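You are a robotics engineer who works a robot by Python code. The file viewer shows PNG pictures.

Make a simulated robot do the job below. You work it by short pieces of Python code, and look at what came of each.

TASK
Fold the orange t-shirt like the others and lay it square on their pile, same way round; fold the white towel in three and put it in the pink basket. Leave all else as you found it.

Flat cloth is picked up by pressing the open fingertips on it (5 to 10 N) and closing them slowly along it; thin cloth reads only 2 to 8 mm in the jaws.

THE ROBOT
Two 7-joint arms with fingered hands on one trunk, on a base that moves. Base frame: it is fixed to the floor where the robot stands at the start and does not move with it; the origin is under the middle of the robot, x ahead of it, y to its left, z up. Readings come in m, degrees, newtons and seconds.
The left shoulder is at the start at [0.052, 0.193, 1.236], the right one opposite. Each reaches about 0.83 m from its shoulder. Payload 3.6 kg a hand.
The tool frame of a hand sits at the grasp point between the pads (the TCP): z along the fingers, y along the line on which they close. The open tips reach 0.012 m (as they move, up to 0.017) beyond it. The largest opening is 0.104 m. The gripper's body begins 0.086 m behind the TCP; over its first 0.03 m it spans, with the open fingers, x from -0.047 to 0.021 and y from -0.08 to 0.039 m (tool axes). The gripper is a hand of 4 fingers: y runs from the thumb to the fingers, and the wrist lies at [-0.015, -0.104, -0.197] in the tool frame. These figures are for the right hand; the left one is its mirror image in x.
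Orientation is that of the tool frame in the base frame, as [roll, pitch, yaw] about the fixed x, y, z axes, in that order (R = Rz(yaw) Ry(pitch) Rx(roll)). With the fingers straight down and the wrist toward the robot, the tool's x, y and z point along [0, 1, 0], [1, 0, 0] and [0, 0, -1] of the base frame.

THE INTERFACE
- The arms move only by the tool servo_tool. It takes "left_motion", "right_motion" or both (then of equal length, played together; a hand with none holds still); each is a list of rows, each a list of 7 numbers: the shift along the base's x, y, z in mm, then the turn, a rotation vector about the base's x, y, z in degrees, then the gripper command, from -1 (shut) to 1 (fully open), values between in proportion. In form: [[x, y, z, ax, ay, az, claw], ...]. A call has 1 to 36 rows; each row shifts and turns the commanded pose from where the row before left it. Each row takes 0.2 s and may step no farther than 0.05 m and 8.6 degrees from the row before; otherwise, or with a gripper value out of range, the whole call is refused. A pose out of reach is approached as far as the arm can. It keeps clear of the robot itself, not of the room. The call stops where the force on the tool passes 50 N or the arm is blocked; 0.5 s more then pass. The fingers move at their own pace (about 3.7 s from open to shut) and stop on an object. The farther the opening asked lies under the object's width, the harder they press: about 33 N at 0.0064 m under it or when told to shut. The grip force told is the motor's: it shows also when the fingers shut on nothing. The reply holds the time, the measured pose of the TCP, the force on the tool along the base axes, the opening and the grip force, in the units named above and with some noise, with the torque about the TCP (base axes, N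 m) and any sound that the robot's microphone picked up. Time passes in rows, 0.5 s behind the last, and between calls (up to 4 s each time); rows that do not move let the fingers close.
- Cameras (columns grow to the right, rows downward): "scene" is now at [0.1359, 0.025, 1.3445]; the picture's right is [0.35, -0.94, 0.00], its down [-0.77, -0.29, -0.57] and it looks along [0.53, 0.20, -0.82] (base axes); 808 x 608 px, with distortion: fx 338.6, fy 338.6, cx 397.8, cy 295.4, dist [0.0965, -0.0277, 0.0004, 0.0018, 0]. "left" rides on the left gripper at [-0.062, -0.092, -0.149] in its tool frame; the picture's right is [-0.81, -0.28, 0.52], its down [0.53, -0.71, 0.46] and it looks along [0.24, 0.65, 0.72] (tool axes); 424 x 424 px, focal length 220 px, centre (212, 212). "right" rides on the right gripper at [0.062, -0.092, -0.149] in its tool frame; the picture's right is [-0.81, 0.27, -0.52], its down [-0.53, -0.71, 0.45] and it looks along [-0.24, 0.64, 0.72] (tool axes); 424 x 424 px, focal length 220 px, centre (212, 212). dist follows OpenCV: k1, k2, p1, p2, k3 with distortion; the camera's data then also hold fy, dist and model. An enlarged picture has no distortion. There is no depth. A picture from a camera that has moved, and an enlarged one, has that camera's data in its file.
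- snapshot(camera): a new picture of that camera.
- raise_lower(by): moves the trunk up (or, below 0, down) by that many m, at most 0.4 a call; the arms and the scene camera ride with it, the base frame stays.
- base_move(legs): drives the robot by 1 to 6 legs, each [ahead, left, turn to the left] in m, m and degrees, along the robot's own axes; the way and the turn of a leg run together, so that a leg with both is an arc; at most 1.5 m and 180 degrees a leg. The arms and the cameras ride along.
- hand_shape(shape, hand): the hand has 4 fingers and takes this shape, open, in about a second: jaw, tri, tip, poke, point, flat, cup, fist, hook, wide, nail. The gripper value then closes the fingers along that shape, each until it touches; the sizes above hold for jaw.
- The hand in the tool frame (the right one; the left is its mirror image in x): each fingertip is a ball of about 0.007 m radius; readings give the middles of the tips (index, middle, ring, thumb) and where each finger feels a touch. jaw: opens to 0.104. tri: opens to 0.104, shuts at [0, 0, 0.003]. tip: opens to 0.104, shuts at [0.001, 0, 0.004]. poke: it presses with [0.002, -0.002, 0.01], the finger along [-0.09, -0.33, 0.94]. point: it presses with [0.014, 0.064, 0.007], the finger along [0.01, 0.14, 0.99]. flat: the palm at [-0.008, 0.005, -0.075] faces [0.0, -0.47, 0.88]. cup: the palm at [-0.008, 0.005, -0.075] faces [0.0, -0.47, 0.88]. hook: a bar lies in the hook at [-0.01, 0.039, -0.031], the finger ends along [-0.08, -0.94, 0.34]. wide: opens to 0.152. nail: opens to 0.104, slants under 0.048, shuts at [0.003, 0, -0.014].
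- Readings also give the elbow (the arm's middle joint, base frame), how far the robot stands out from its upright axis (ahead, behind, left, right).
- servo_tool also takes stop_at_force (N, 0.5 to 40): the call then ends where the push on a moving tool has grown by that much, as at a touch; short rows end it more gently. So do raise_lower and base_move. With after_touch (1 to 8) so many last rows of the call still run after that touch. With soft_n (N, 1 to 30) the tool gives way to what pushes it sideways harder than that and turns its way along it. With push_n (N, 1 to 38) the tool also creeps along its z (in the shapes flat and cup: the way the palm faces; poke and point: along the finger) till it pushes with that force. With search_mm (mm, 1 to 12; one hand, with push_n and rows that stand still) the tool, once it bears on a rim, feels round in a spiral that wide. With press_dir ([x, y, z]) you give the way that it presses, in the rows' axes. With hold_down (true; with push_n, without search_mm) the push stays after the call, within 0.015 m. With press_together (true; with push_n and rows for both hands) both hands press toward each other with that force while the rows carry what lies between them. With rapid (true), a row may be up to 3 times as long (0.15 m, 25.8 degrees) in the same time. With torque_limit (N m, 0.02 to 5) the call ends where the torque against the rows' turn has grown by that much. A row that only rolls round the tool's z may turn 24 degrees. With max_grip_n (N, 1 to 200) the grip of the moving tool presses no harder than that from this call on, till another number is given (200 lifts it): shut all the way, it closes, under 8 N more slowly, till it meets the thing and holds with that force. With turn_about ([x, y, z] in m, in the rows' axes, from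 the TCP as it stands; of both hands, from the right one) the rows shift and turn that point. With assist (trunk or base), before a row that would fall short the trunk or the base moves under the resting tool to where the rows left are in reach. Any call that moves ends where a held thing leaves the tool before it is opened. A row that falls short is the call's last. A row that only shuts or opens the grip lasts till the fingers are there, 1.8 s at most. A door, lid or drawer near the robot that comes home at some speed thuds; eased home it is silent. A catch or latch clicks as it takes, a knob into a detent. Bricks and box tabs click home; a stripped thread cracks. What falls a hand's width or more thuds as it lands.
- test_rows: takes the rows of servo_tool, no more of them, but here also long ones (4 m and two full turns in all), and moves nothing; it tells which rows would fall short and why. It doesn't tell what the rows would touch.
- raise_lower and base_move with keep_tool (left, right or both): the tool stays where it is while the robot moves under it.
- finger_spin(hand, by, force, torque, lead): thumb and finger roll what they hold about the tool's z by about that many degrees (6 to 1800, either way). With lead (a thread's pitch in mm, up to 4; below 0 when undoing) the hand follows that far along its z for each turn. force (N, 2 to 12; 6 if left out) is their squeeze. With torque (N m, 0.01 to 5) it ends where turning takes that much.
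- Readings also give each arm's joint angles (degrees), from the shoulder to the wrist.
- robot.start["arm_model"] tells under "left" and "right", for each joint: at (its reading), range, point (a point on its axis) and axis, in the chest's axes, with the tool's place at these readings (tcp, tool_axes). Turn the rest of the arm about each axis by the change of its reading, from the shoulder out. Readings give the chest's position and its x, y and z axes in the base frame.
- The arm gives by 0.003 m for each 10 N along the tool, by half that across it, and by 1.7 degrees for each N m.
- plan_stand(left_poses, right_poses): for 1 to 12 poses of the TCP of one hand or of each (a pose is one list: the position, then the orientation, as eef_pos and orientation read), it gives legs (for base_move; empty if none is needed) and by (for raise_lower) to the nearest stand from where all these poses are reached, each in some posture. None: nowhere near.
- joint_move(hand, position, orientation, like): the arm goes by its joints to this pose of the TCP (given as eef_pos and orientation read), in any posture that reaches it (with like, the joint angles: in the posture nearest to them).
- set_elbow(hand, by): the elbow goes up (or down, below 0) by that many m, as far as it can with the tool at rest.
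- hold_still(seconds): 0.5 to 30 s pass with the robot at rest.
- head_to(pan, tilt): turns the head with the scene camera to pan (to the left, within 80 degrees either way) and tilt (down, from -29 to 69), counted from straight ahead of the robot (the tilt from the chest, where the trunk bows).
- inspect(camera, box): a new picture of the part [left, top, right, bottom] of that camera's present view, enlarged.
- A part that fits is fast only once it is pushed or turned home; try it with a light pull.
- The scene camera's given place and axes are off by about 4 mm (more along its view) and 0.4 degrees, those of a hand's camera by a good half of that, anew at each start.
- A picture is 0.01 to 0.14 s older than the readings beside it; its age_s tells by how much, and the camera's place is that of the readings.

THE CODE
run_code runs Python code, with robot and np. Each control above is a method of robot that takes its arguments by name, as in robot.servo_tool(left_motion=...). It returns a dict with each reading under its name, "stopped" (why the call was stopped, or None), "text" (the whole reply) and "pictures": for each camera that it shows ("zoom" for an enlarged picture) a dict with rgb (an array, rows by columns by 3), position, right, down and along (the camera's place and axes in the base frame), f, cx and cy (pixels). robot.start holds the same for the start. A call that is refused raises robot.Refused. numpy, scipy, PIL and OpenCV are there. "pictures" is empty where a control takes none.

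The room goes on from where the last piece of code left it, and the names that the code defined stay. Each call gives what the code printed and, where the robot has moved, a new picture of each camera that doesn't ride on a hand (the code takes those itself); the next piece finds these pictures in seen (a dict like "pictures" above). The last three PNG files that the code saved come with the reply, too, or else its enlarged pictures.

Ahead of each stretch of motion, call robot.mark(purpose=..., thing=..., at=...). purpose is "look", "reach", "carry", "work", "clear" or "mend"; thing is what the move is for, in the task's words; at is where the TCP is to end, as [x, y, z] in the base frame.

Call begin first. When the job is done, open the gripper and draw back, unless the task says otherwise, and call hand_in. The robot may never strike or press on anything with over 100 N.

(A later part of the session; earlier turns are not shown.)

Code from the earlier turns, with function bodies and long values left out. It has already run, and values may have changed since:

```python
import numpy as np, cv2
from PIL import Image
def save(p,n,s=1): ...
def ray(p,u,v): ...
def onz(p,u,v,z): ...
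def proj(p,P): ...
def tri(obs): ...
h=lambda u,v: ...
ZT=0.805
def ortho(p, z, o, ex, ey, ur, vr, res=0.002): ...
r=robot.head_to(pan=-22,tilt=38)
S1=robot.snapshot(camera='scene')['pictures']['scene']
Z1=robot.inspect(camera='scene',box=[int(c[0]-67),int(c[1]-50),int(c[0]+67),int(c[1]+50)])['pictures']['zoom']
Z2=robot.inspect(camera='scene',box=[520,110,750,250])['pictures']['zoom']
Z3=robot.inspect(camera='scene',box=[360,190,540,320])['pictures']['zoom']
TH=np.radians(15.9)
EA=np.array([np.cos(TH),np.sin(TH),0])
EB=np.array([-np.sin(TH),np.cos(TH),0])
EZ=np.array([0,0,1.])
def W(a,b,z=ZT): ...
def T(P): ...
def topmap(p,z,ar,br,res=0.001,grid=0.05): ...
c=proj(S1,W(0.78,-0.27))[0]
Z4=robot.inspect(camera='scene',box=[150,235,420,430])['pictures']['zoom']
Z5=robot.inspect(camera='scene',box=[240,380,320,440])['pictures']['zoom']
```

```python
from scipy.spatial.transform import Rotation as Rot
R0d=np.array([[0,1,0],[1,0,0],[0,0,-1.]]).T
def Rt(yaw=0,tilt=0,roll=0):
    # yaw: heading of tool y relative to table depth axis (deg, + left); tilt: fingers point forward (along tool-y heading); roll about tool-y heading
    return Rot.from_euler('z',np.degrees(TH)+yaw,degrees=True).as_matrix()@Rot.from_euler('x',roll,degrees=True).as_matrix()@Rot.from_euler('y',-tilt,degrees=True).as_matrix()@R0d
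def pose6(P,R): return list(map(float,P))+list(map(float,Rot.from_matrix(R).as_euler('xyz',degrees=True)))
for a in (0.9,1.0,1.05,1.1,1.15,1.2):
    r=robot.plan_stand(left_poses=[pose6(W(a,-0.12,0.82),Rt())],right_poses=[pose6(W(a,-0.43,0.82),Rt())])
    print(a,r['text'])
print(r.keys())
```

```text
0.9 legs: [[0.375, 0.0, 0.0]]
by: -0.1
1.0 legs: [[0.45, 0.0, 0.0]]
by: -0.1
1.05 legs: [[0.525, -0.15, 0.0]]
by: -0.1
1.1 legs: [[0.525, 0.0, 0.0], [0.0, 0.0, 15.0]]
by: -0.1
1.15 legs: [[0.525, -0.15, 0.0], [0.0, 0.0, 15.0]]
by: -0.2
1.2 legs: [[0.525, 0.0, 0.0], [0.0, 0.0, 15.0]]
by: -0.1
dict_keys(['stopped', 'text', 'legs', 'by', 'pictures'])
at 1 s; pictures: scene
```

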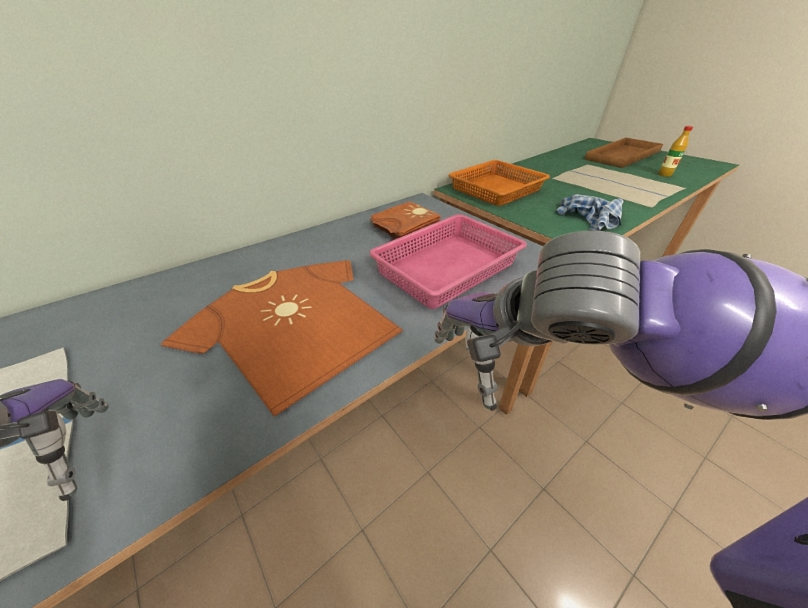

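```python
from scipy.optimize import least_squares
AM=robot.start['arm_model']
def rodr(k,t):
    K=np.array([[0,-k[2],k[1]],[k[2],0,-k[0]],[-k[1],k[0],0]]);return np.eye(3)+np.sin(t)*K+(1-np.cos(t))*K@K
def fk(h,q,pts=False):
    m=AM[h];R=np.eye(3);p=np.zeros(3);PP=[]
    for i in range(7):
        k=np.array(m['axis'][i]);k=k/np.linalg.norm(k);c=np.array(m['point'][i]);PP.append(R@c+p)
        Ri=rodr(k,np.radians(q[i]-m['at'][i]));p=p+R@(c-Ri@c);R=R@Ri
    P=R@np.array(m['tcp'])+p;Rr=R@np.array(m['tool_axes']).T
    return (P,Rr,PP) if pts else (P,Rr)
CH0=np.array(robot.start['chest position']);CR0=np.array(robot.start['chest axes']).T
print(CH0+CR0@fk('left',robot.start['left_joint angles'])[0], CR0@fk('left',robot.start['left_joint angles'])[1])
def chest_at(a,b,hd,dz=0,bow=None):
    Rz=Rot.from_euler('z',np.degrees(TH)+hd,degrees=True).as_matrix()
    return W(a,b,0)+Rz@(CH0+np.array([0,0,dz])),Rz@CR0
def ik(h,P,R,ch,q0,marg=3):
    c,C=ch;Pc=C.T@(P-c);Rc=C.T@R
    rg=np.array(AM[h]['range']);lo=rg[:,0]+marg;hi=rg[:,1]-marg
    q0=np.clip(q0,lo+1e-3,hi-1e-3)
    def f(q):
        p,r=fk(h,q);return np.concatenate([(p-Pc)*1000,Rot.from_matrix(r@Rc.T).as_rotvec()*300,(q-q0)*0.01])
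    s=least_squares(f,q0,bounds=(lo,hi),max_nfev=60)
    return s.x,np.linalg.norm(s.fun[:3]),np.degrees(np.linalg.norm(s.fun[3:6])/300)
def chk(h,path,ch,q=None):
    q=np.array(robot.start['left_joint angles']) if q is None else np.array(q)
    for P,R in path:
        q,e,er=ik(h,P,R,ch,q);_,_,PP=fk(h,q,True)
        print(h[0],T(P).round(3),'err %.0f %.1f'%(e,er),q.round(0),'elb',T(ch[0]+ch[1]@PP[3]).round(2),'wr',T(ch[0]+ch[1]@PP[5]).round(2))
    return q
for A in (0.15,0.22,0.30):
    print('base a',A)
    ch=chest_at(A,-0.278,0)
    chk('left',[(W(0.585,-0.13,0.82),Rt()),(W(0.62,-0.13,1.0),Rt(0,10)),(W(0.62,-0.13,1.15),Rt(0,20)),(W(0.60,-0.13,1.28),Rt(0,30)),(W(0.7,-0.13,1.1),Rt(0,20)),(W(0.85,-0.13,0.92),Rt(0,10)),(W(0.97,-0.13,0.82),Rt(0,0)),(W(0.97,-0.13,0.82),Rt(0,25))],ch)
```

```text
[0.5313 0.2561 0.9296] [[-0.0021  1.      0.0005]
 [ 1.      0.002   0.0001]
 [ 0.      0.0005 -1.    ]]
base a 0.15
l [ 0.585 -0.13   0.82 ] err 0 0.0 [ 18.   7. -11. 119.  -1. -78.  13.] elb [ 0.21 -0.05  0.93] wr [ 0.48 -0.12  1.02]
l [ 0.62 -0.13  1.  ] err 0 0.0 [  38.    6.  -10.  134.   -0. -103.   11.] elb [ 0.32 -0.06  0.95] wr [ 0.48 -0.12  1.18]
l [ 0.62 -0.13  1.15] err 13 2.3 [  56.  -20.    1.  140.  -20. -112.  -17.] elb [ 0.39 -0.19  1.01] wr [ 0.46 -0.12  1.28]
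l [ 0.6  -0.13  1.28] err 43 7.7 [  70.  -20.   -2.  140.  -23. -112.  -17.] elb [ 0.44 -0.19  1.07] wr [ 0.43 -0.13  1.35]
l [ 0.7  -0.13  1.1 ] err 0 0.0 [ 55. -19.   6. 124. -15. -98. -15.] elb [ 0.39 -0.18  1.01] wr [ 0.53 -0.12  1.25]
l [ 0.85 -0.13  0.92] err 0 0.0 [ 64. -11.  12.  68. -12. -62.  -8.] elb [ 0.43 -0.14  1.03] wr [ 0.71 -0.12  1.1 ]
l [ 0.97 -0.13  0.82] err 80 6.6 [ 86.  -4.  18.  11. -20. -32.   2.] elb [ 0.5  -0.1   1.13] wr [ 0.77 -0.11  1.03]
l [ 0.97 -0.13  0.82] err 51 1.3 [ 80.  -4.  15.  11. -26.  -7.  11.] elb [ 0.48 -0.1   1.1 ] wr [ 0.74 -0.11  0.97]
base a 0.22
l [ 0.585 -0.13   0.82 ] err 0 0.0 [  5.   8. -11. 131.  -4. -77.  14.] elb [ 0.21 -0.05  0.93] wr [ 0.48 -0.12  1.02]
l [ 0.62 -0.13  1.  ] err 28 2.6 [  39.   24.  -22.  141.   10. -107.   33.] elb [0.39 0.03 0.97] wr [ 0.52 -0.12  1.18]
l [ 0.62 -0.13  1.15] err 41 5.5 [  92.   45.  -45.  141.   49. -112.   68.] elb [0.5  0.12 1.18] wr [ 0.51 -0.12  1.33]
l [ 0.6  -0.13  1.28] err 26 3.7 [ 125.   49.  -50.  141.   69. -112.   76.] elb [0.48 0.14 1.31] wr [ 0.44 -0.12  1.43]
l [ 0.7  -0.13  1.1 ] err 0 0.0 [ 97.  57. -71. 139.  34. -88.  77.] elb [0.46 0.16 1.2 ] wr [ 0.53 -0.12  1.25]
l [ 0.85 -0.13  0.92] err 0 0.0 [ 87.  39. -80.  91.  29. -58.  65.] elb [0.51 0.09 1.13] wr [ 0.71 -0.12  1.1 ]
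l [ 0.97 -0.13  0.82] err 25 2.2 [ 89.   3. -77.  11.  63. -32.  16.] elb [ 0.56 -0.1   1.12] wr [ 0.83 -0.11  1.02]
l [ 0.97 -0.13  0.82] err 0 0.0 [ 73.  10. -52.  33.  -6. -19.  59.] elb [ 0.53 -0.06  1.06] wr [ 0.79 -0.12  0.95]
base a 0.3
l [ 0.585 -0.13   0.82 ] err 0 0.0 [-12.   8. -11. 141.  -8. -71.  14.] elb [ 0.2  -0.05  0.96] wr [ 0.48 -0.12  1.02]
l [ 0.62 -0.13  1.  ] err 87 9.1 [  30.  -10.  -11.  141.  -18. -112.   -3.] elb [ 0.43 -0.14  0.94] wr [ 0.59 -0.15  1.17]
l [ 0.62 -0.13  1.15] err 137 9.2 [  47.  -20.  -20.  141.  -39. -112.  -10.] elb [ 0.5  -0.2   0.99] wr [ 0.58 -0.2   1.27]
l [ 0.6  -0.13  1.28] err 168 14.0 [  67.  -20.  -20.  141.  -41. -112.  -11.] elb [ 0.58 -0.2   1.05] wr [ 0.56 -0.2   1.34]
l [ 0.7  -0.13  1.1 ] err 60 4.2 [  48.  -20.   -3.  141.  -23. -112.  -16.] elb [ 0.51 -0.19  0.99] wr [ 0.6  -0.13  1.25]
l [ 0.85 -0.13  0.92] err 0 0.0 [ 38. -14.   5. 111.  -9. -79. -10.] elb [ 0.46 -0.16  0.95] wr [ 0.71 -0.12  1.1 ]
l [ 0.97 -0.13  0.82] err 0 0.0 [ 62.  -8.   9.  55. -10. -58.  -3.] elb [ 0.58 -0.12  1.02] wr [ 0.87 -0.12  1.02]
l [ 0.97 -0.13  0.82] err 0 0.0 [ 45.  -7.   5.  71.  -5. -32.  -5.] elb [ 0.5  -0.12  0.96] wr [ 0.79 -0.12  0.95]
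at 1 s; pictures: none, as the robot has not moved
```

```python
from scipy.spatial.transform import Slerp
from scipy.interpolate import PchipInterpolator
ST=dict(robot.start)
def upd(r):
    for k,v in r.items():
        if k not in('pictures',): ST[k]=v
    return r
def cur(h): return np.array(ST[h+'_eef_pos']),Rot.from_euler('xyz',ST[h+'_orientation'],degrees=True).as_matrix()
def rep(r=None):
    print('t',ST['time_s'],'stopped',ST['stopped'],'base',T(list(ST['robot x, y, heading'][:2])+[0])[:2],round(ST['robot x, y, heading'][2]-15.9,1),'trunk',ST['trunk travel left (down, up)'])
    for h in('left','right'):
        print(' ',h[0],T(ST[h+'_eef_pos']),ST[h+'_orientation'],'F',ST[h+'_ft_force'],'w',ST[h+'_width'],'g',ST[h+'_finger_force'],'q',ST[h+'_joint angles'])
def leg_to(a,b,hd):
    x,y,t=ST['robot x, y, heading'];t=np.radians(t)
    d=W(a,b,0)[:2]-[x,y];d=np.array([[np.cos(t),np.sin(t)],[-np.sin(t),np.cos(t)]])@d
    th=TH+np.radians(hd)-t
    if abs(th)>1e-3:
        V=np.array([[np.sin(th),-(1-np.cos(th))],[1-np.cos(th),np.sin(th)]])/th;d=np.linalg.solve(V,d)
    return [float(d[0]),float(d[1]),float(np.degrees(th))]
def chest(): return np.array(ST['chest position']),np.array(ST['chest axes']).T
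robot.mark(purpose='reach',thing='orange t-shirt',at=list(map(float,W(0.585,-0.135,0.93))))
r=upd(robot.base_move(legs=[leg_to(0.04,-0.25,1)]))
r=upd(robot.head_to(pan=0,tilt=45));print(r['text']);rep()
```

```text
time_s: 5.6
left_eef_pos: [0.5415, 0.1667, 0.929]
left_orientation: [-179.9, 0.0, 106.9]
left_ft_force: [-0.1, 0.2, 0.0]
left_wrist_torque: [-0.03, 0.0, -0.02]
left_width: 0.1037
left_finger_force: 0.0
left_shape: jaw
left_fingertips: [[-0.0059, 0.0582, 0.0029], [0.0112, 0.0589, 0.0043], [0.0281, 0.0597, 0.0001], [-0.0003, -0.0585, 0.0017]]
left_joint angles: [42.2, 16.1, 1.8, 108.4, 15.9, -92.1, 3.5]
left_elbow: [0.204, 0.09, 0.967]
right_eef_pos: [0.5525, -0.3358, 1.015]
right_orientation: [-180.0, 0.0, 106.9]
right_ft_force: [-0.4, 0.1, -0.1]
right_wrist_torque: [-0.01, -0.08, -0.02]
right_width: 0.1037
right_finger_force: 0.2
right_shape: jaw
right_fingertips: [[0.0058, 0.0584, 0.0027], [-0.0112, 0.0589, 0.0042], [-0.0278, 0.0588, 0.0004], [-0.0001, -0.0583, 0.0018]]
right_joint angles: [49.6, 67.0, -27.6, 143.1, 47.4, -88.5, 57.6]
right_elbow: [0.377, -0.646, 1.131]
trunk travel left (down, up): [-0.464, 0.072]
robot x, y, heading: [0.1068, -0.2293, 17.0]
stands out: [0.61, 0.26, 0.34, 0.55]
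chest position: [0.139, -0.2224, 1.2437]
chest axes: [[0.8914, 0.2698, -0.3641], [-0.2897, 0.9571, 0.0], [0.3485, 0.1055, 0.9314]]
head pan, tilt: [-0.1, 45.1]
t 5.6 stopped None base [ 0.0399 -0.2498] 1.1 trunk [-0.464, 0.072]
  l [0.5665 0.012  0.929 ] [-179.9, 0.0, 106.9] F [-0.1, 0.2, 0.0] w 0.1037 g 0.0 q [42.2, 16.1, 1.8, 108.4, 15.9, -92.1, 3.5]
  r [ 0.4394 -0.4743  1.015 ] [-180.0, 0.0, 106.9] F [-0.4, 0.1, -0.1] w 0.1037 g 0.2 q [49.6, 67.0, -27.6, 143.1, 47.4, -88.5, 57.6]
at 6 s; pictures: scene
```

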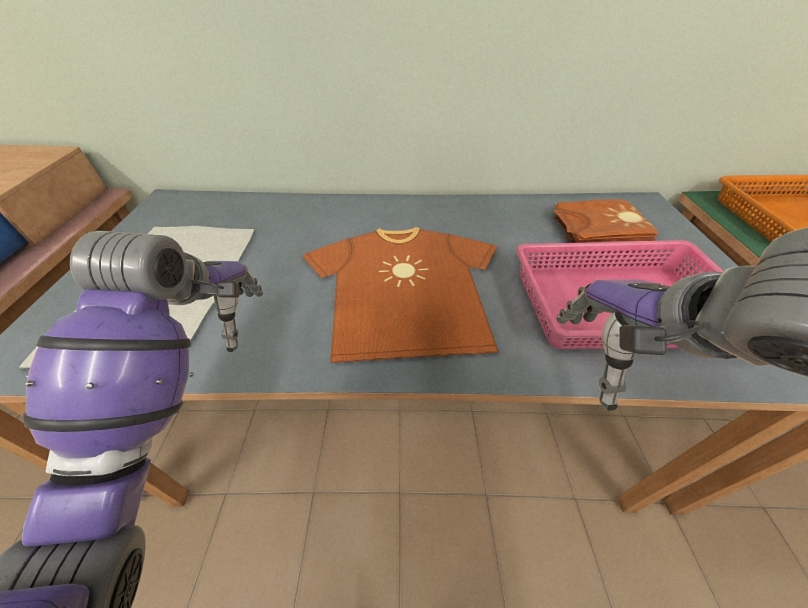

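```python
def zoomat(P,half=60,cam='scene',p=None):
    p=p or robot.snapshot(camera=cam)['pictures'][cam]
    c=proj(p,P)[0];H,Wd=p['rgb'].shape[:2];hh=half*H/Wd
    c[0]=np.clip(c[0],half,Wd-half);c[1]=np.clip(c[1],hh,H-hh)
    return robot.inspect(camera=cam,box=[int(c[0]-half),int(c[1]-hh),int(c[0]+half),int(c[1]+hh)])['pictures']['zoom']
S2=seen['scene']
Z=zoomat(W(0.75,-0.27),125)
Image.fromarray(topmap(Z,0.808,(0.45,1.1),(-0.6,0.1),0.0007)).save('a.png')
Zp=zoomat(W(0.98,-0.76,0.85),68);save(Zp,'b.png',2)
Image.fromarray(topmap(Zp,0.855,(0.8,1.2),(-1.0,-0.5),0.0005)).save('c.png')
def g_of(w): return float(np.clip(2*w/0.104-1,-1,1))
def mkrows(h,wps,start=None,g0=None,ease=True):
    """wps: list of (P,R,g,n): n rows to reach it. smooth through the waypoints"""
    P0,Rs=start if start is not None else cur(h)
    g0=G[h] if g0 is None else g0
    ts=np.cumsum([0]+[w[3] for w in wps]);Ps=np.array([P0]+[w[0] for w in wps]);Rr=[Rs]+[w[1] for w in wps];gs=[g0]+[w[2] for w in wps]
    t=np.arange(0,ts[-1]+1)
    if ease and ts[-1]>3:
        N=ts[-1];wt=np.ones(N);wt[0]=0.6;wt[-1]=0.5
        if N>6: wt[-2]=0.85
        tt=np.concatenate([[0],np.cumsum(wt)]);tt=tt/tt[-1]*N
    else: tt=t.astype(float)
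    tt=np.clip(tt,0,ts[-1])
    PP=PchipInterpolator(ts,Ps)(tt) if len(wps)>1 else np.array([np.interp(tt,ts,Ps[:,i]) for i in range(3)]).T
    RR=Slerp(ts,Rot.from_matrix(np.array(Rr)))(tt);gg=np.interp(t,ts,gs)
    rows=[]
    for i in range(1,len(t)):
        rows.append([*map(float,(PP[i]-PP[i-1])*1000),*map(float,np.degrees((RR[i]*RR[i-1].inv()).as_rotvec())),float(gg[i])])
    a=np.array(rows);ms=np.linalg.norm(a[:,:3],axis=1).max();mr=np.linalg.norm(a[:,3:6],axis=1).max()
    if ms>50 or mr>8.6: print('TOO BIG',h,ms,mr)
    return rows
G={'left':1.0,'right':1.0}
def servo(L=None,R=None,**kw):
    a={}
    if L is not None: a['left_motion']=L
    if R is not None: a['right_motion']=R
    r=upd(robot.servo_tool(**a,**kw))
    if L is not None: G['left']=L[-1][6]
    if R is not None: G['right']=R[-1][6]
    if r['stopped']: print('STOPPED',r['stopped'])
    return r
def test(L=None,R=None):
    a={}
    if L is not None: a['left_motion']=L
    if R is not None: a['right_motion']=R
    print(robot.test_rows(**a)['text'])
def mark(p,t,P): robot.mark(purpose=p,thing=t,at=list(map(float,P)))
gl=g_of(0.035)
def flip_path(bb,a0):
    return [(W(a0,bb,0.86),Rt(5),gl,7),(W(a0,bb,0.82),Rt(5),gl,2),(W(a0+0.04,bb,0.95),Rt(5,5),-1,4),(W(0.62,bb,1.15),Rt(3,20),-1,6),(W(0.58,bb,1.28),Rt(0,30),-1,4),(W(0.66,bb,1.15),Rt(0,25),-1,4),(W(0.80,bb,0.97),Rt(0,25),-1,6)]
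test(mkrows('left',flip_path(-0.135,0.58)),mkrows('right',flip_path(-0.42,0.605)))
```

```text
TOO BIG left 51.35743060365985 2.695571097805556
TOO BIG right 51.35743060365985 2.695571097805556
every row is in reach
left fingertips at the last pose, as now bent (base frame): [[0.86, 0.099, 0.992], [0.856, 0.115, 0.991], [0.851, 0.131, 0.995], [0.756, 0.075, 0.943]]
right fingertips at the last pose, as now bent (base frame): [[0.934, -0.164, 0.992], [0.94, -0.18, 0.991], [0.943, -0.197, 0.995], [0.834, -0.199, 0.943]]
at 6 s; pictures: scene, a.png, b.png, c.png
```

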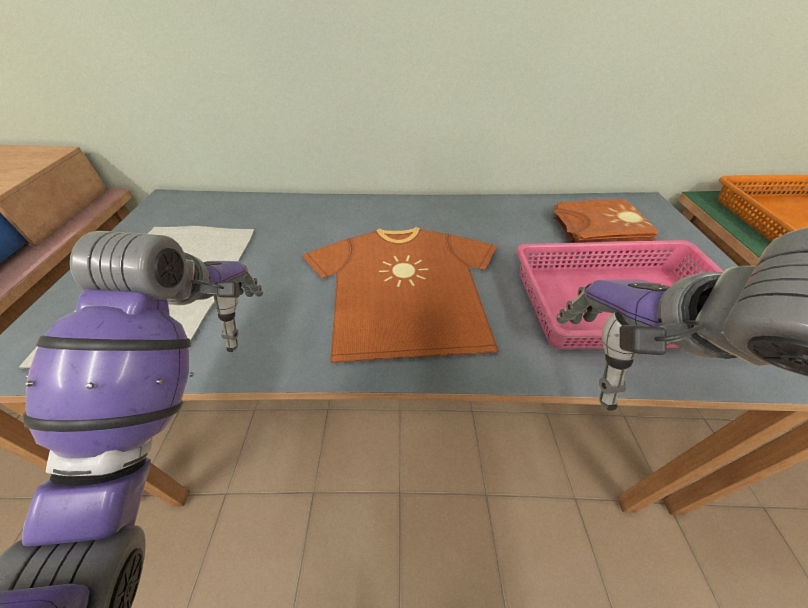

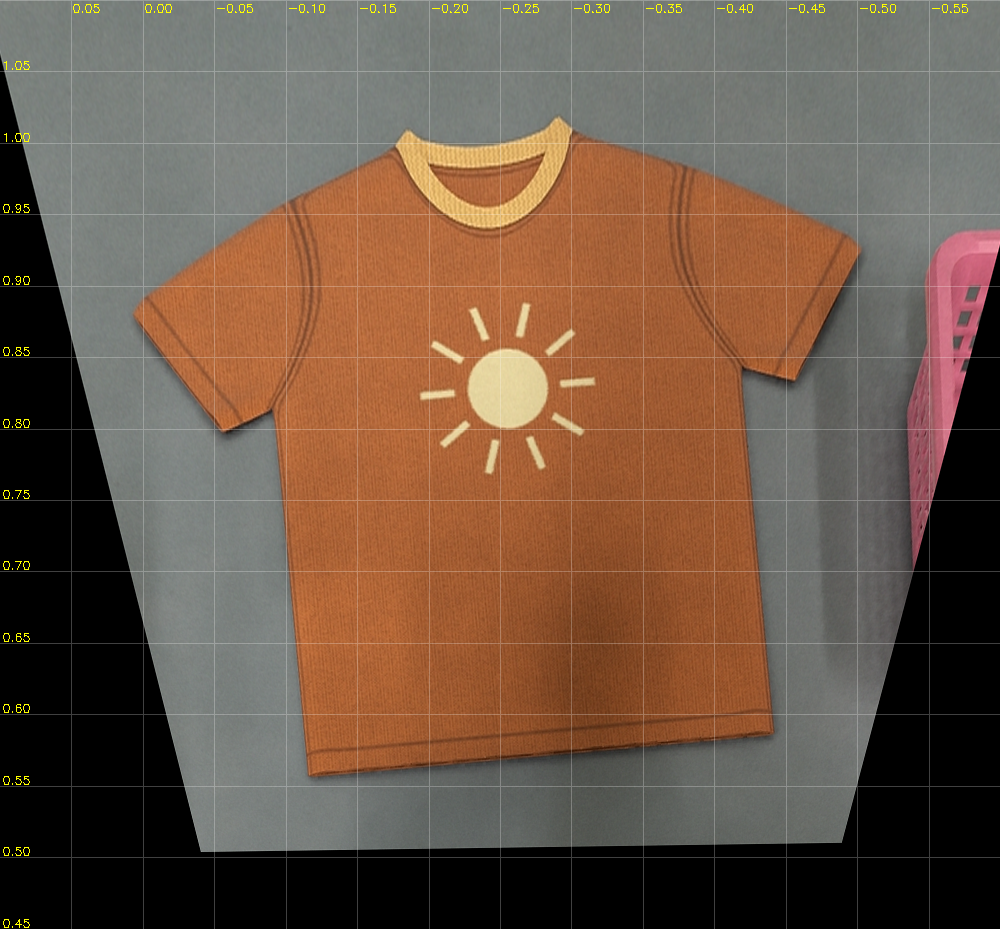

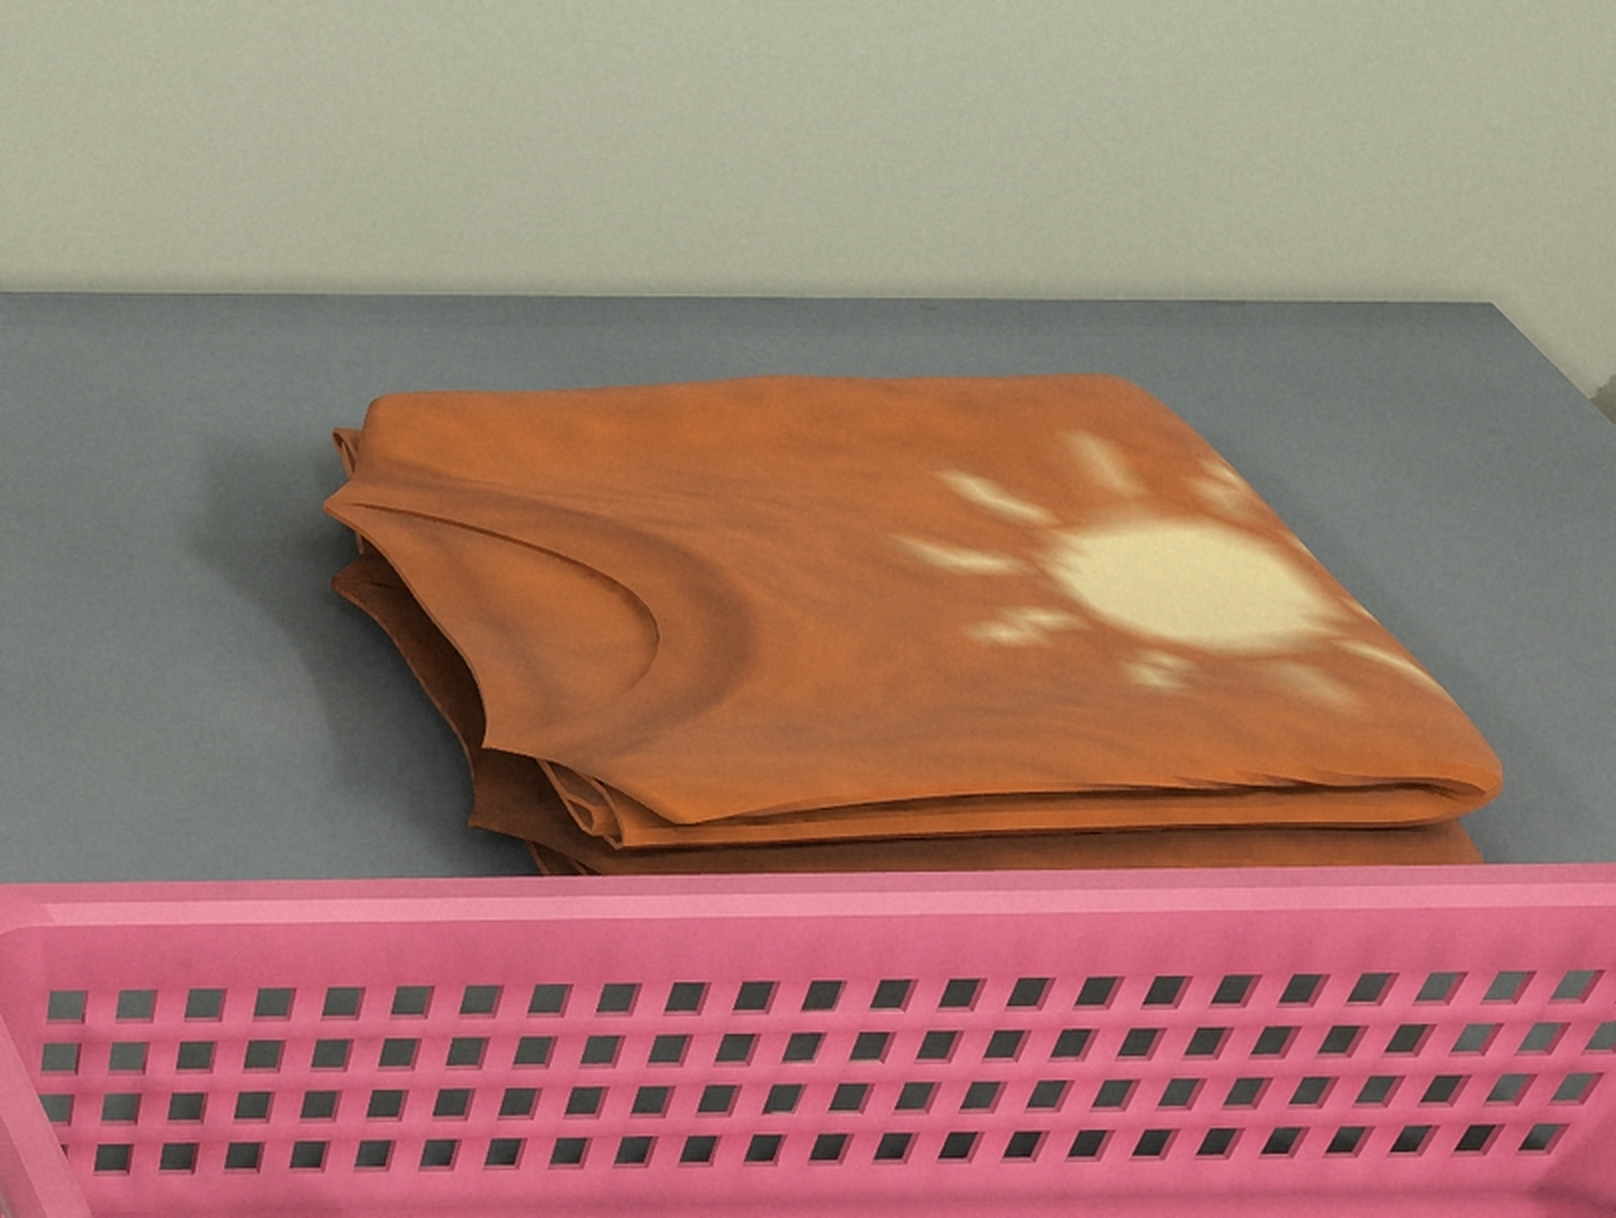

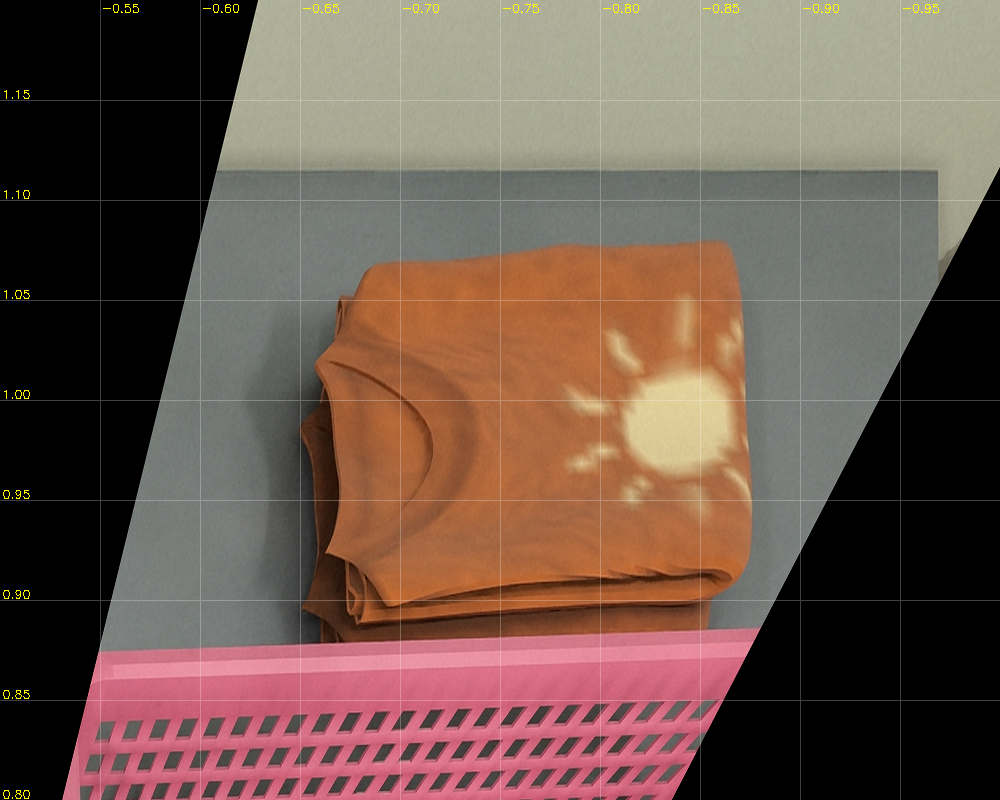

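```python
def frame(a,b,yaw):
    c,s=np.cos(np.radians(yaw)),np.sin(np.radians(yaw))
    return lambda S,t,z=ZT: W(a+S*c-t*s,b+S*s+t*c,z)
SH=frame(0.572,-0.278,5.2)
gl=g_of(0.036)
PL=SH(0.030,0.141,0.84);PR=SH(0.030,-0.141,0.84)
mark('reach','orange t-shirt',PL)
L=mkrows('left',[(PL+[0,0,0.045]+0.02*EB,Rt(4),gl,7),(PL,Rt(5.2),gl,4)])
R=mkrows('right',[(PR+[0,0,0.06]-0.02*EA,Rt(4),gl,7),(PR,Rt(5.2),gl,4)])
r=servo(L,R);rep();print(r['left_fingertips'],r['right_fingertips'])
def hands(s=2):
    global HL,HR
    HL=robot.snapshot(camera='left')['pictures']['left'];HR=robot.snapshot(camera='right')['pictures']['right']
    Image.fromarray(np.hstack([HL['rgb'],HR['rgb']])).resize((int(848*s),int(424*s)),Image.LANCZOS).save('hands.png')
hands()
```

```text
t 8.3 stopped None base [ 0.0399 -0.2498] 1.1 trunk [-0.464, 0.072]
  l [ 0.5886 -0.1348  0.8403] [-179.8, -0.2, 110.9] F [0.2, 0.2, 0.4] w 0.0358 g 0.1 q [44.5, 11.6, -26.8, 95.1, 1.7, -78.9, 31.5]
  r [ 0.6146 -0.4155  0.8403] [179.9, 0.3, 111.1] F [-0.3, -0.5, 0.2] w 0.0358 g 0.0 q [57.8, 34.8, -46.8, 91.0, 26.8, -64.4, 37.5]
[[-0.0061, 0.0239, 0.0042], [0.0107, 0.0249, 0.0042], [0.0268, 0.0264, 0.0], [-0.0006, -0.0264, 0.0029]] [[0.0065, 0.0246, 0.0043], [-0.0107, 0.0249, 0.0039], [-0.0268, 0.0259, 0.0002], [0.0001, -0.0256, 0.0033]]
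at 8 s; pictures: scene, hands.png
```

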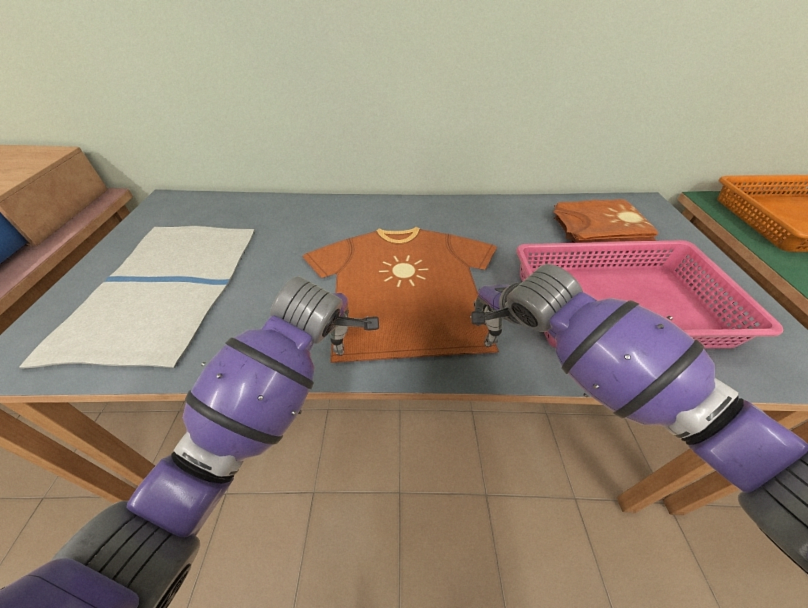

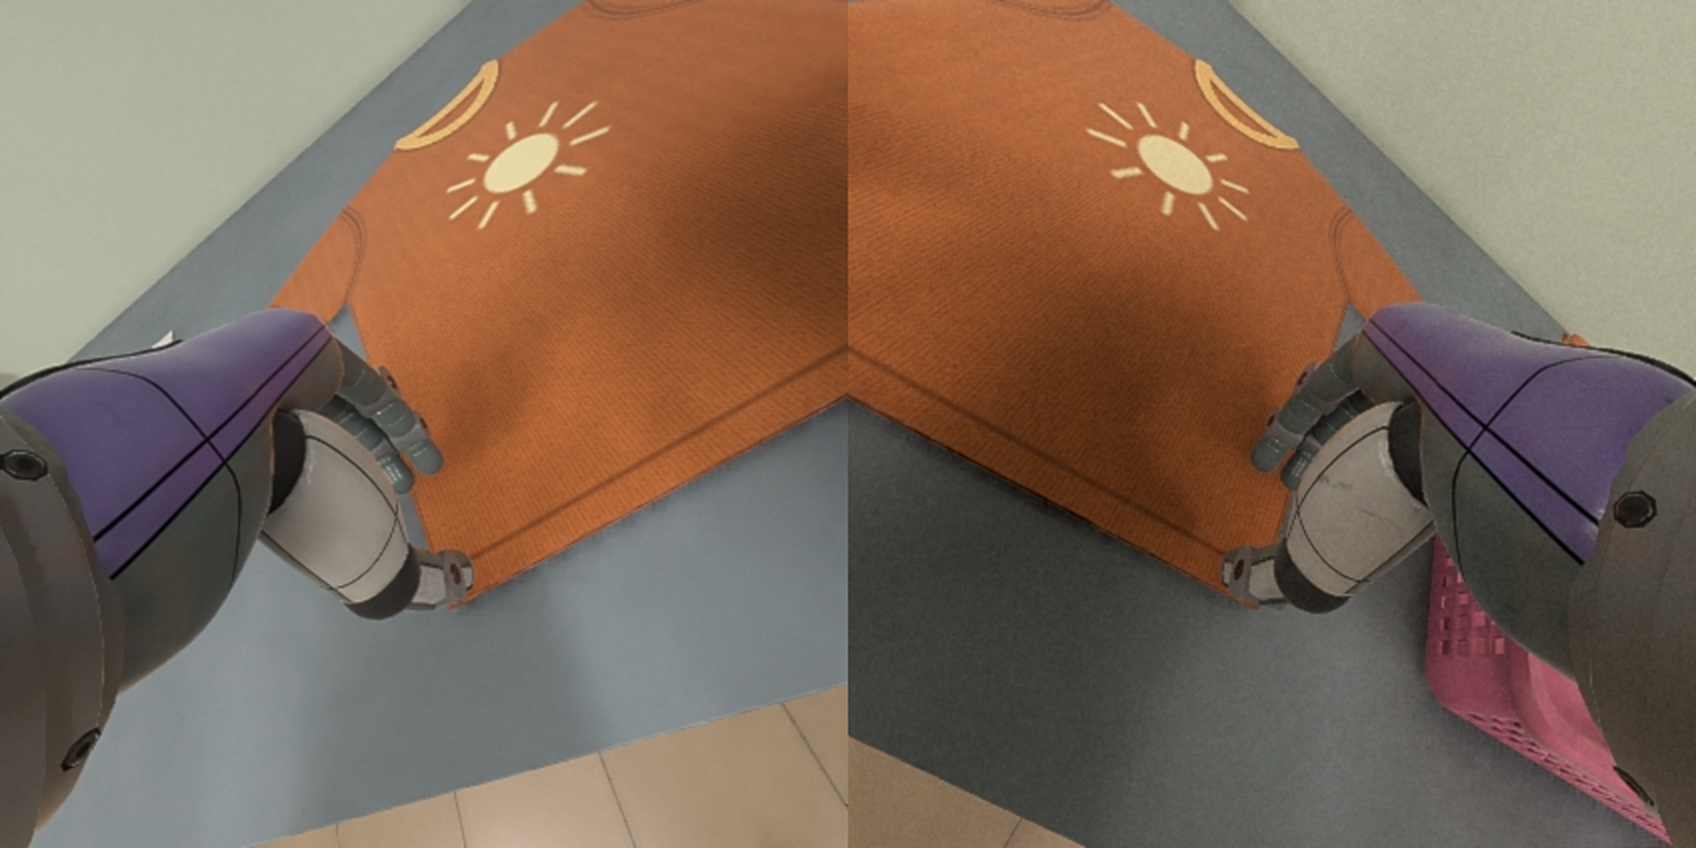

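```python
S3=seen['scene']
def blob(p,lo=(190,170,110)):
    m=((p['rgb']>np.array(lo)).all(2)&(p['rgb'][...,0].astype(int)-p['rgb'][...,2]>45)).astype(np.uint8)
    n,lab,st,ce=cv2.connectedComponentsWithStats(m);i=1+np.argmax(st[1:,4]);return ce[i]
a,b=blob(HL),blob(HR);print(a,b)
X,e=tri([(HL,*a),(HR,*b)]);print(T(X),e)
X,e=tri([(HL,*h(346,300)),(S3,335.3,274.5)]);print(T(X),e)
for z in(0.80,0.805,0.81):
    print(z,T(onz(HL,*h(470,594),z)),T(onz(HL,*h(845,396),z)),T(onz(HL,*h(428,545),z)),T(onz(HR,*h(1235-848,594),z)),T(onz(HR,*h(852-848,397),z)),T(onz(HR,*h(1277-848,540),z)))
Zt=zoomat(W(0.74,0.31),135);save(Zt,'a.png')
Image.fromarray(topmap(Zt,0.808,(0.45,1.1),(0.05,0.6),0.001)).save('b.png')
```

```text
[260.0256  81.0798] [163.1076  81.8253]
[ 0.8244 -0.2551  0.8108] [0.0007, 0.0007]
[ 0.8052 -0.0922  0.8135] [0.0028, 0.0028]
0.8 [ 0.564  -0.1256  0.8   ] [ 0.5782 -0.2881  0.8   ] [ 0.5943 -0.1103  0.8   ] [ 0.5932 -0.4319  0.8   ] [ 0.5764 -0.2673  0.8   ] [ 0.6285 -0.4411  0.8   ]
0.805 [ 0.5624 -0.1277  0.805 ] [ 0.5762 -0.2859  0.805 ] [ 0.5919 -0.1128  0.805 ] [ 0.5911 -0.4301  0.805 ] [ 0.5748 -0.2698  0.805 ] [ 0.6256 -0.439   0.805 ]
0.81 [ 0.5608 -0.1298  0.81  ] [ 0.5743 -0.2837  0.81  ] [ 0.5895 -0.1153  0.81  ] [ 0.5891 -0.4282  0.81  ] [ 0.5733 -0.2723  0.81  ] [ 0.6226 -0.4369  0.81  ]
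at 8 s; pictures: a.png, b.png
```

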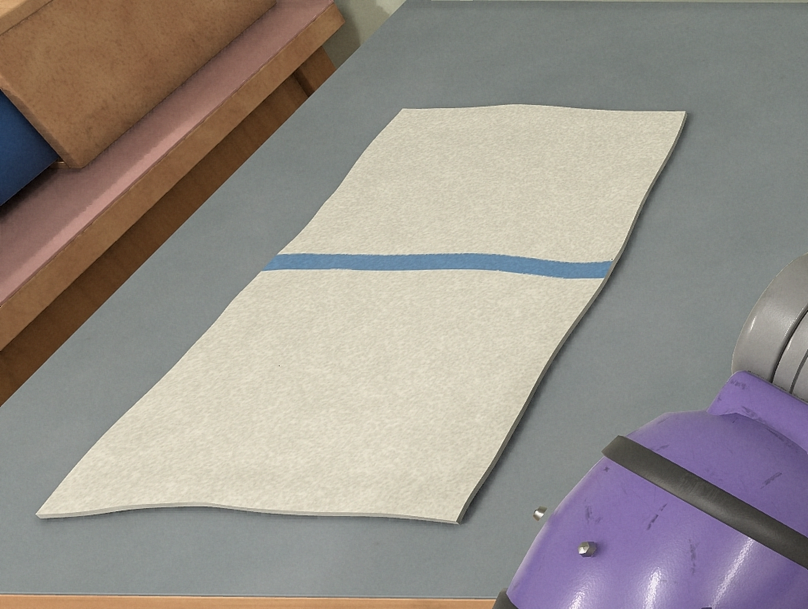

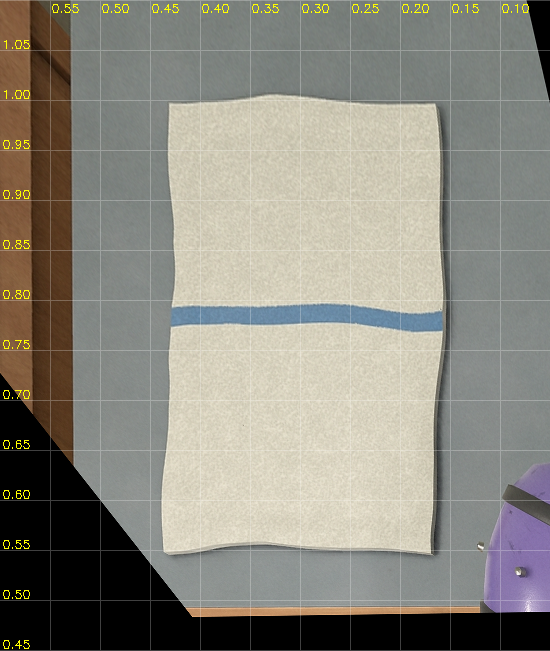

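```python
PL=SH(0.035,0.141,0.825);PR=SH(0.035,-0.141,0.825)
mark('reach','orange t-shirt',PL-[0,0,0.008])
L=mkrows('left',[(PL,Rt(5.2),gl,2)]);R=mkrows('right',[(PR,Rt(5.2),gl,2)])
still=lambda g,n:[[0,0,0,0,0,0,float(g)] for _ in range(n)]
r=servo(L+still(gl,4),R+still(gl,4),push_n=7);print(r['text']);rep()
hands()
```

```text
time_s: 9.6
left_eef_pos: [0.6091, 0.0336, 0.8133]
left_orientation: [179.5, 0.4, 111.4]
left_ft_force: [-0.7, 0.0, 7.5]
left_mean force: [-0.09, 0.2, 1.92]
left_wrist_torque: [-0.04, 0.19, 0.01]
left_width: 0.0362
left_finger_force: 0.1
left_shape: jaw
left_fingertips: [[-0.0061, 0.0239, 0.0042], [0.0107, 0.0249, 0.0042], [0.0268, 0.0264, 0.0], [-0.0006, -0.0264, 0.0029]]
left_joint angles: [43.6, 10.9, -26.9, 89.8, 0.6, -72.7, 32.4]
left_elbow: [0.223, 0.053, 0.961]
right_eef_pos: [0.7101, -0.2296, 0.8132]
right_orientation: [179.7, -0.3, 111.0]
right_ft_force: [-0.8, -0.6, 7.4]
right_mean force: [-0.31, -0.27, 2.03]
right_wrist_torque: [-0.06, 0.02, -0.02]
right_width: 0.0364
right_finger_force: 0.1
right_shape: jaw
right_fingertips: [[0.0065, 0.0246, 0.0043], [-0.0107, 0.0249, 0.0039], [-0.0268, 0.0259, 0.0002], [0.0001, -0.0256, 0.0033]]
right_joint angles: [56.7, 32.8, -47.2, 85.5, 25.6, -59.3, 36.4]
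right_elbow: [0.423, -0.495, 1.025]
left joints allow a turn about the tool's z of: [110.0, -100.0]
right joints allow a turn about the tool's z of: [110.0, -90.0]
trunk travel left (down, up): [-0.464, 0.072]
robot x, y, heading: [0.1067, -0.2293, 17.0]
stands out: [0.64, 0.26, 0.31, 0.42]
chest position: [0.1376, -0.2227, 1.2444]
chest axes: [[0.8923, 0.2701, -0.3619], [-0.2897, 0.9571, 0.0], [0.3463, 0.1049, 0.9322]]
head pan, tilt: [-0.1, 45.1]
t 9.6 stopped None base [ 0.0398 -0.2498] 1.1 trunk [-0.464, 0.072]
  l [ 0.595  -0.1346  0.8133] [179.5, 0.4, 111.4] F [-0.7, 0.0, 7.5] w 0.0362 g 0.1 q [43.6, 10.9, -26.9, 89.8, 0.6, -72.7, 32.4]
  r [ 0.62   -0.4154  0.8132] [179.7, -0.3, 111.0] F [-0.8, -0.6, 7.4] w 0.0364 g 0.1 q [56.7, 32.8, -47.2, 85.5, 25.6, -59.3, 36.4]
at 10 s; pictures: scene, hands.png
```

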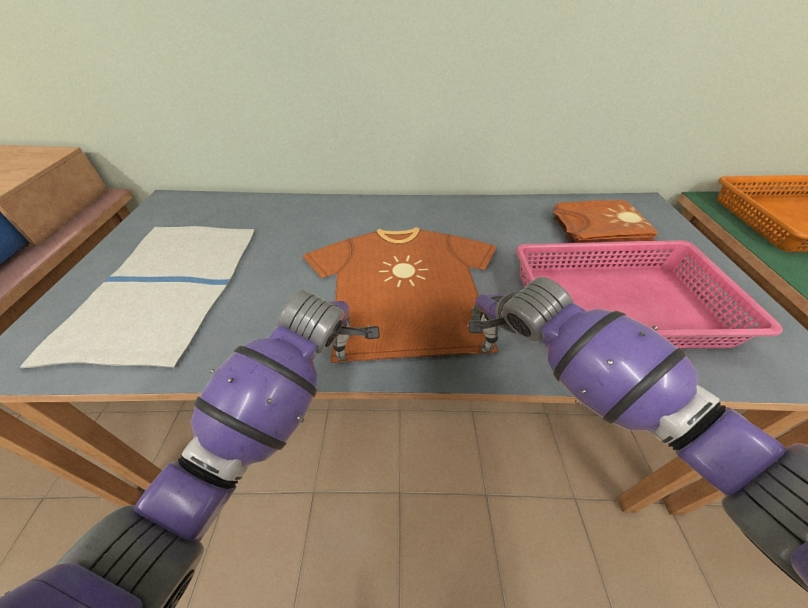

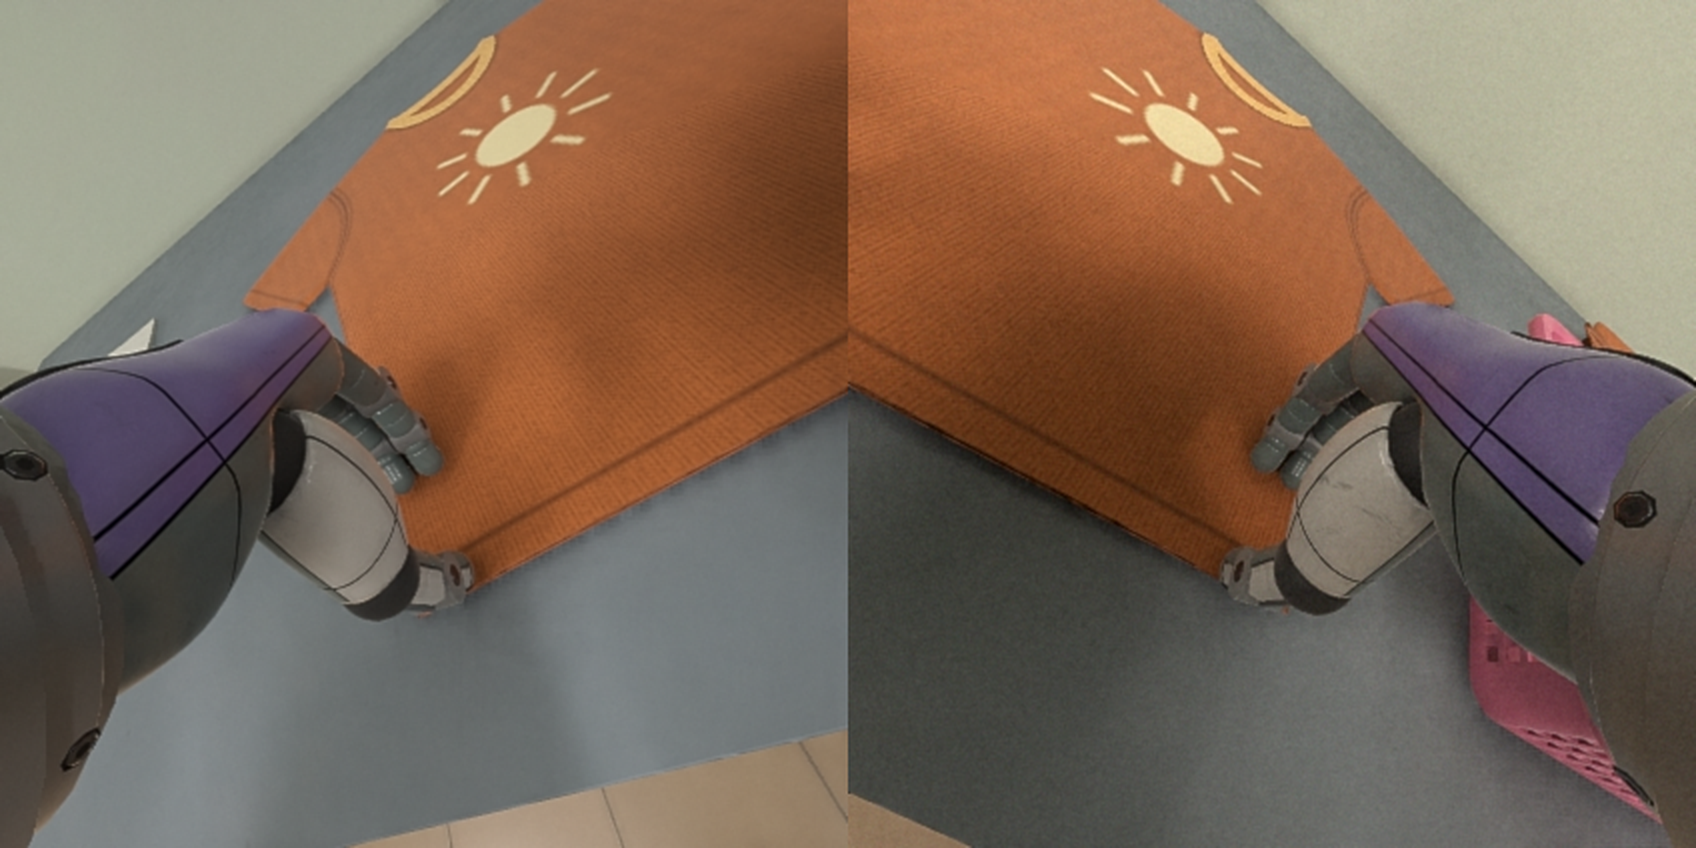

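```python
def closing(g0,n=8,extra=2): return [[0,0,0,0,0,0,float(g)] for g in np.linspace(g0,-1,n+1)[1:]]+still(-1,extra)
mark('work','orange t-shirt',cur('left')[0])
r=servo(closing(gl),closing(gl),push_n=7);rep();print([ (k,v) for k,v in r.items() if 'touch' in k or 'tips' in k])
hands()
```

```text
t 13.7 stopped None base [ 0.0399 -0.2498] 1.1 trunk [-0.464, 0.072]
  l [ 0.5947 -0.1363  0.8119] [179.3, 0.6, 111.3] F [0.7, -1.7, 7.2] w 0.0055 g 33.2 q [43.4, 10.8, -26.9, 89.9, 0.4, -72.3, 32.5]
  r [ 0.6203 -0.4152  0.8126] [179.6, -0.4, 111.1] F [-0.6, -1.1, 8.8] w 0.0062 g 33.0 q [56.6, 32.8, -47.1, 85.4, 25.7, -59.0, 36.3]
[('left_fingertips', [[-0.0057, 0.0094, 0.003], [0.0117, 0.0091, 0.0017], [0.0276, 0.0052, -0.0002], [0.0018, -0.0011, -0.0014]]), ('right_fingertips', [[0.0042, 0.0117, 0.0042], [-0.012, 0.0097, 0.0026], [-0.0267, 0.0064, 0.0016], [0.0002, 0.0003, -0.0011]])]
at 15 s; pictures: scene, hands.png
```

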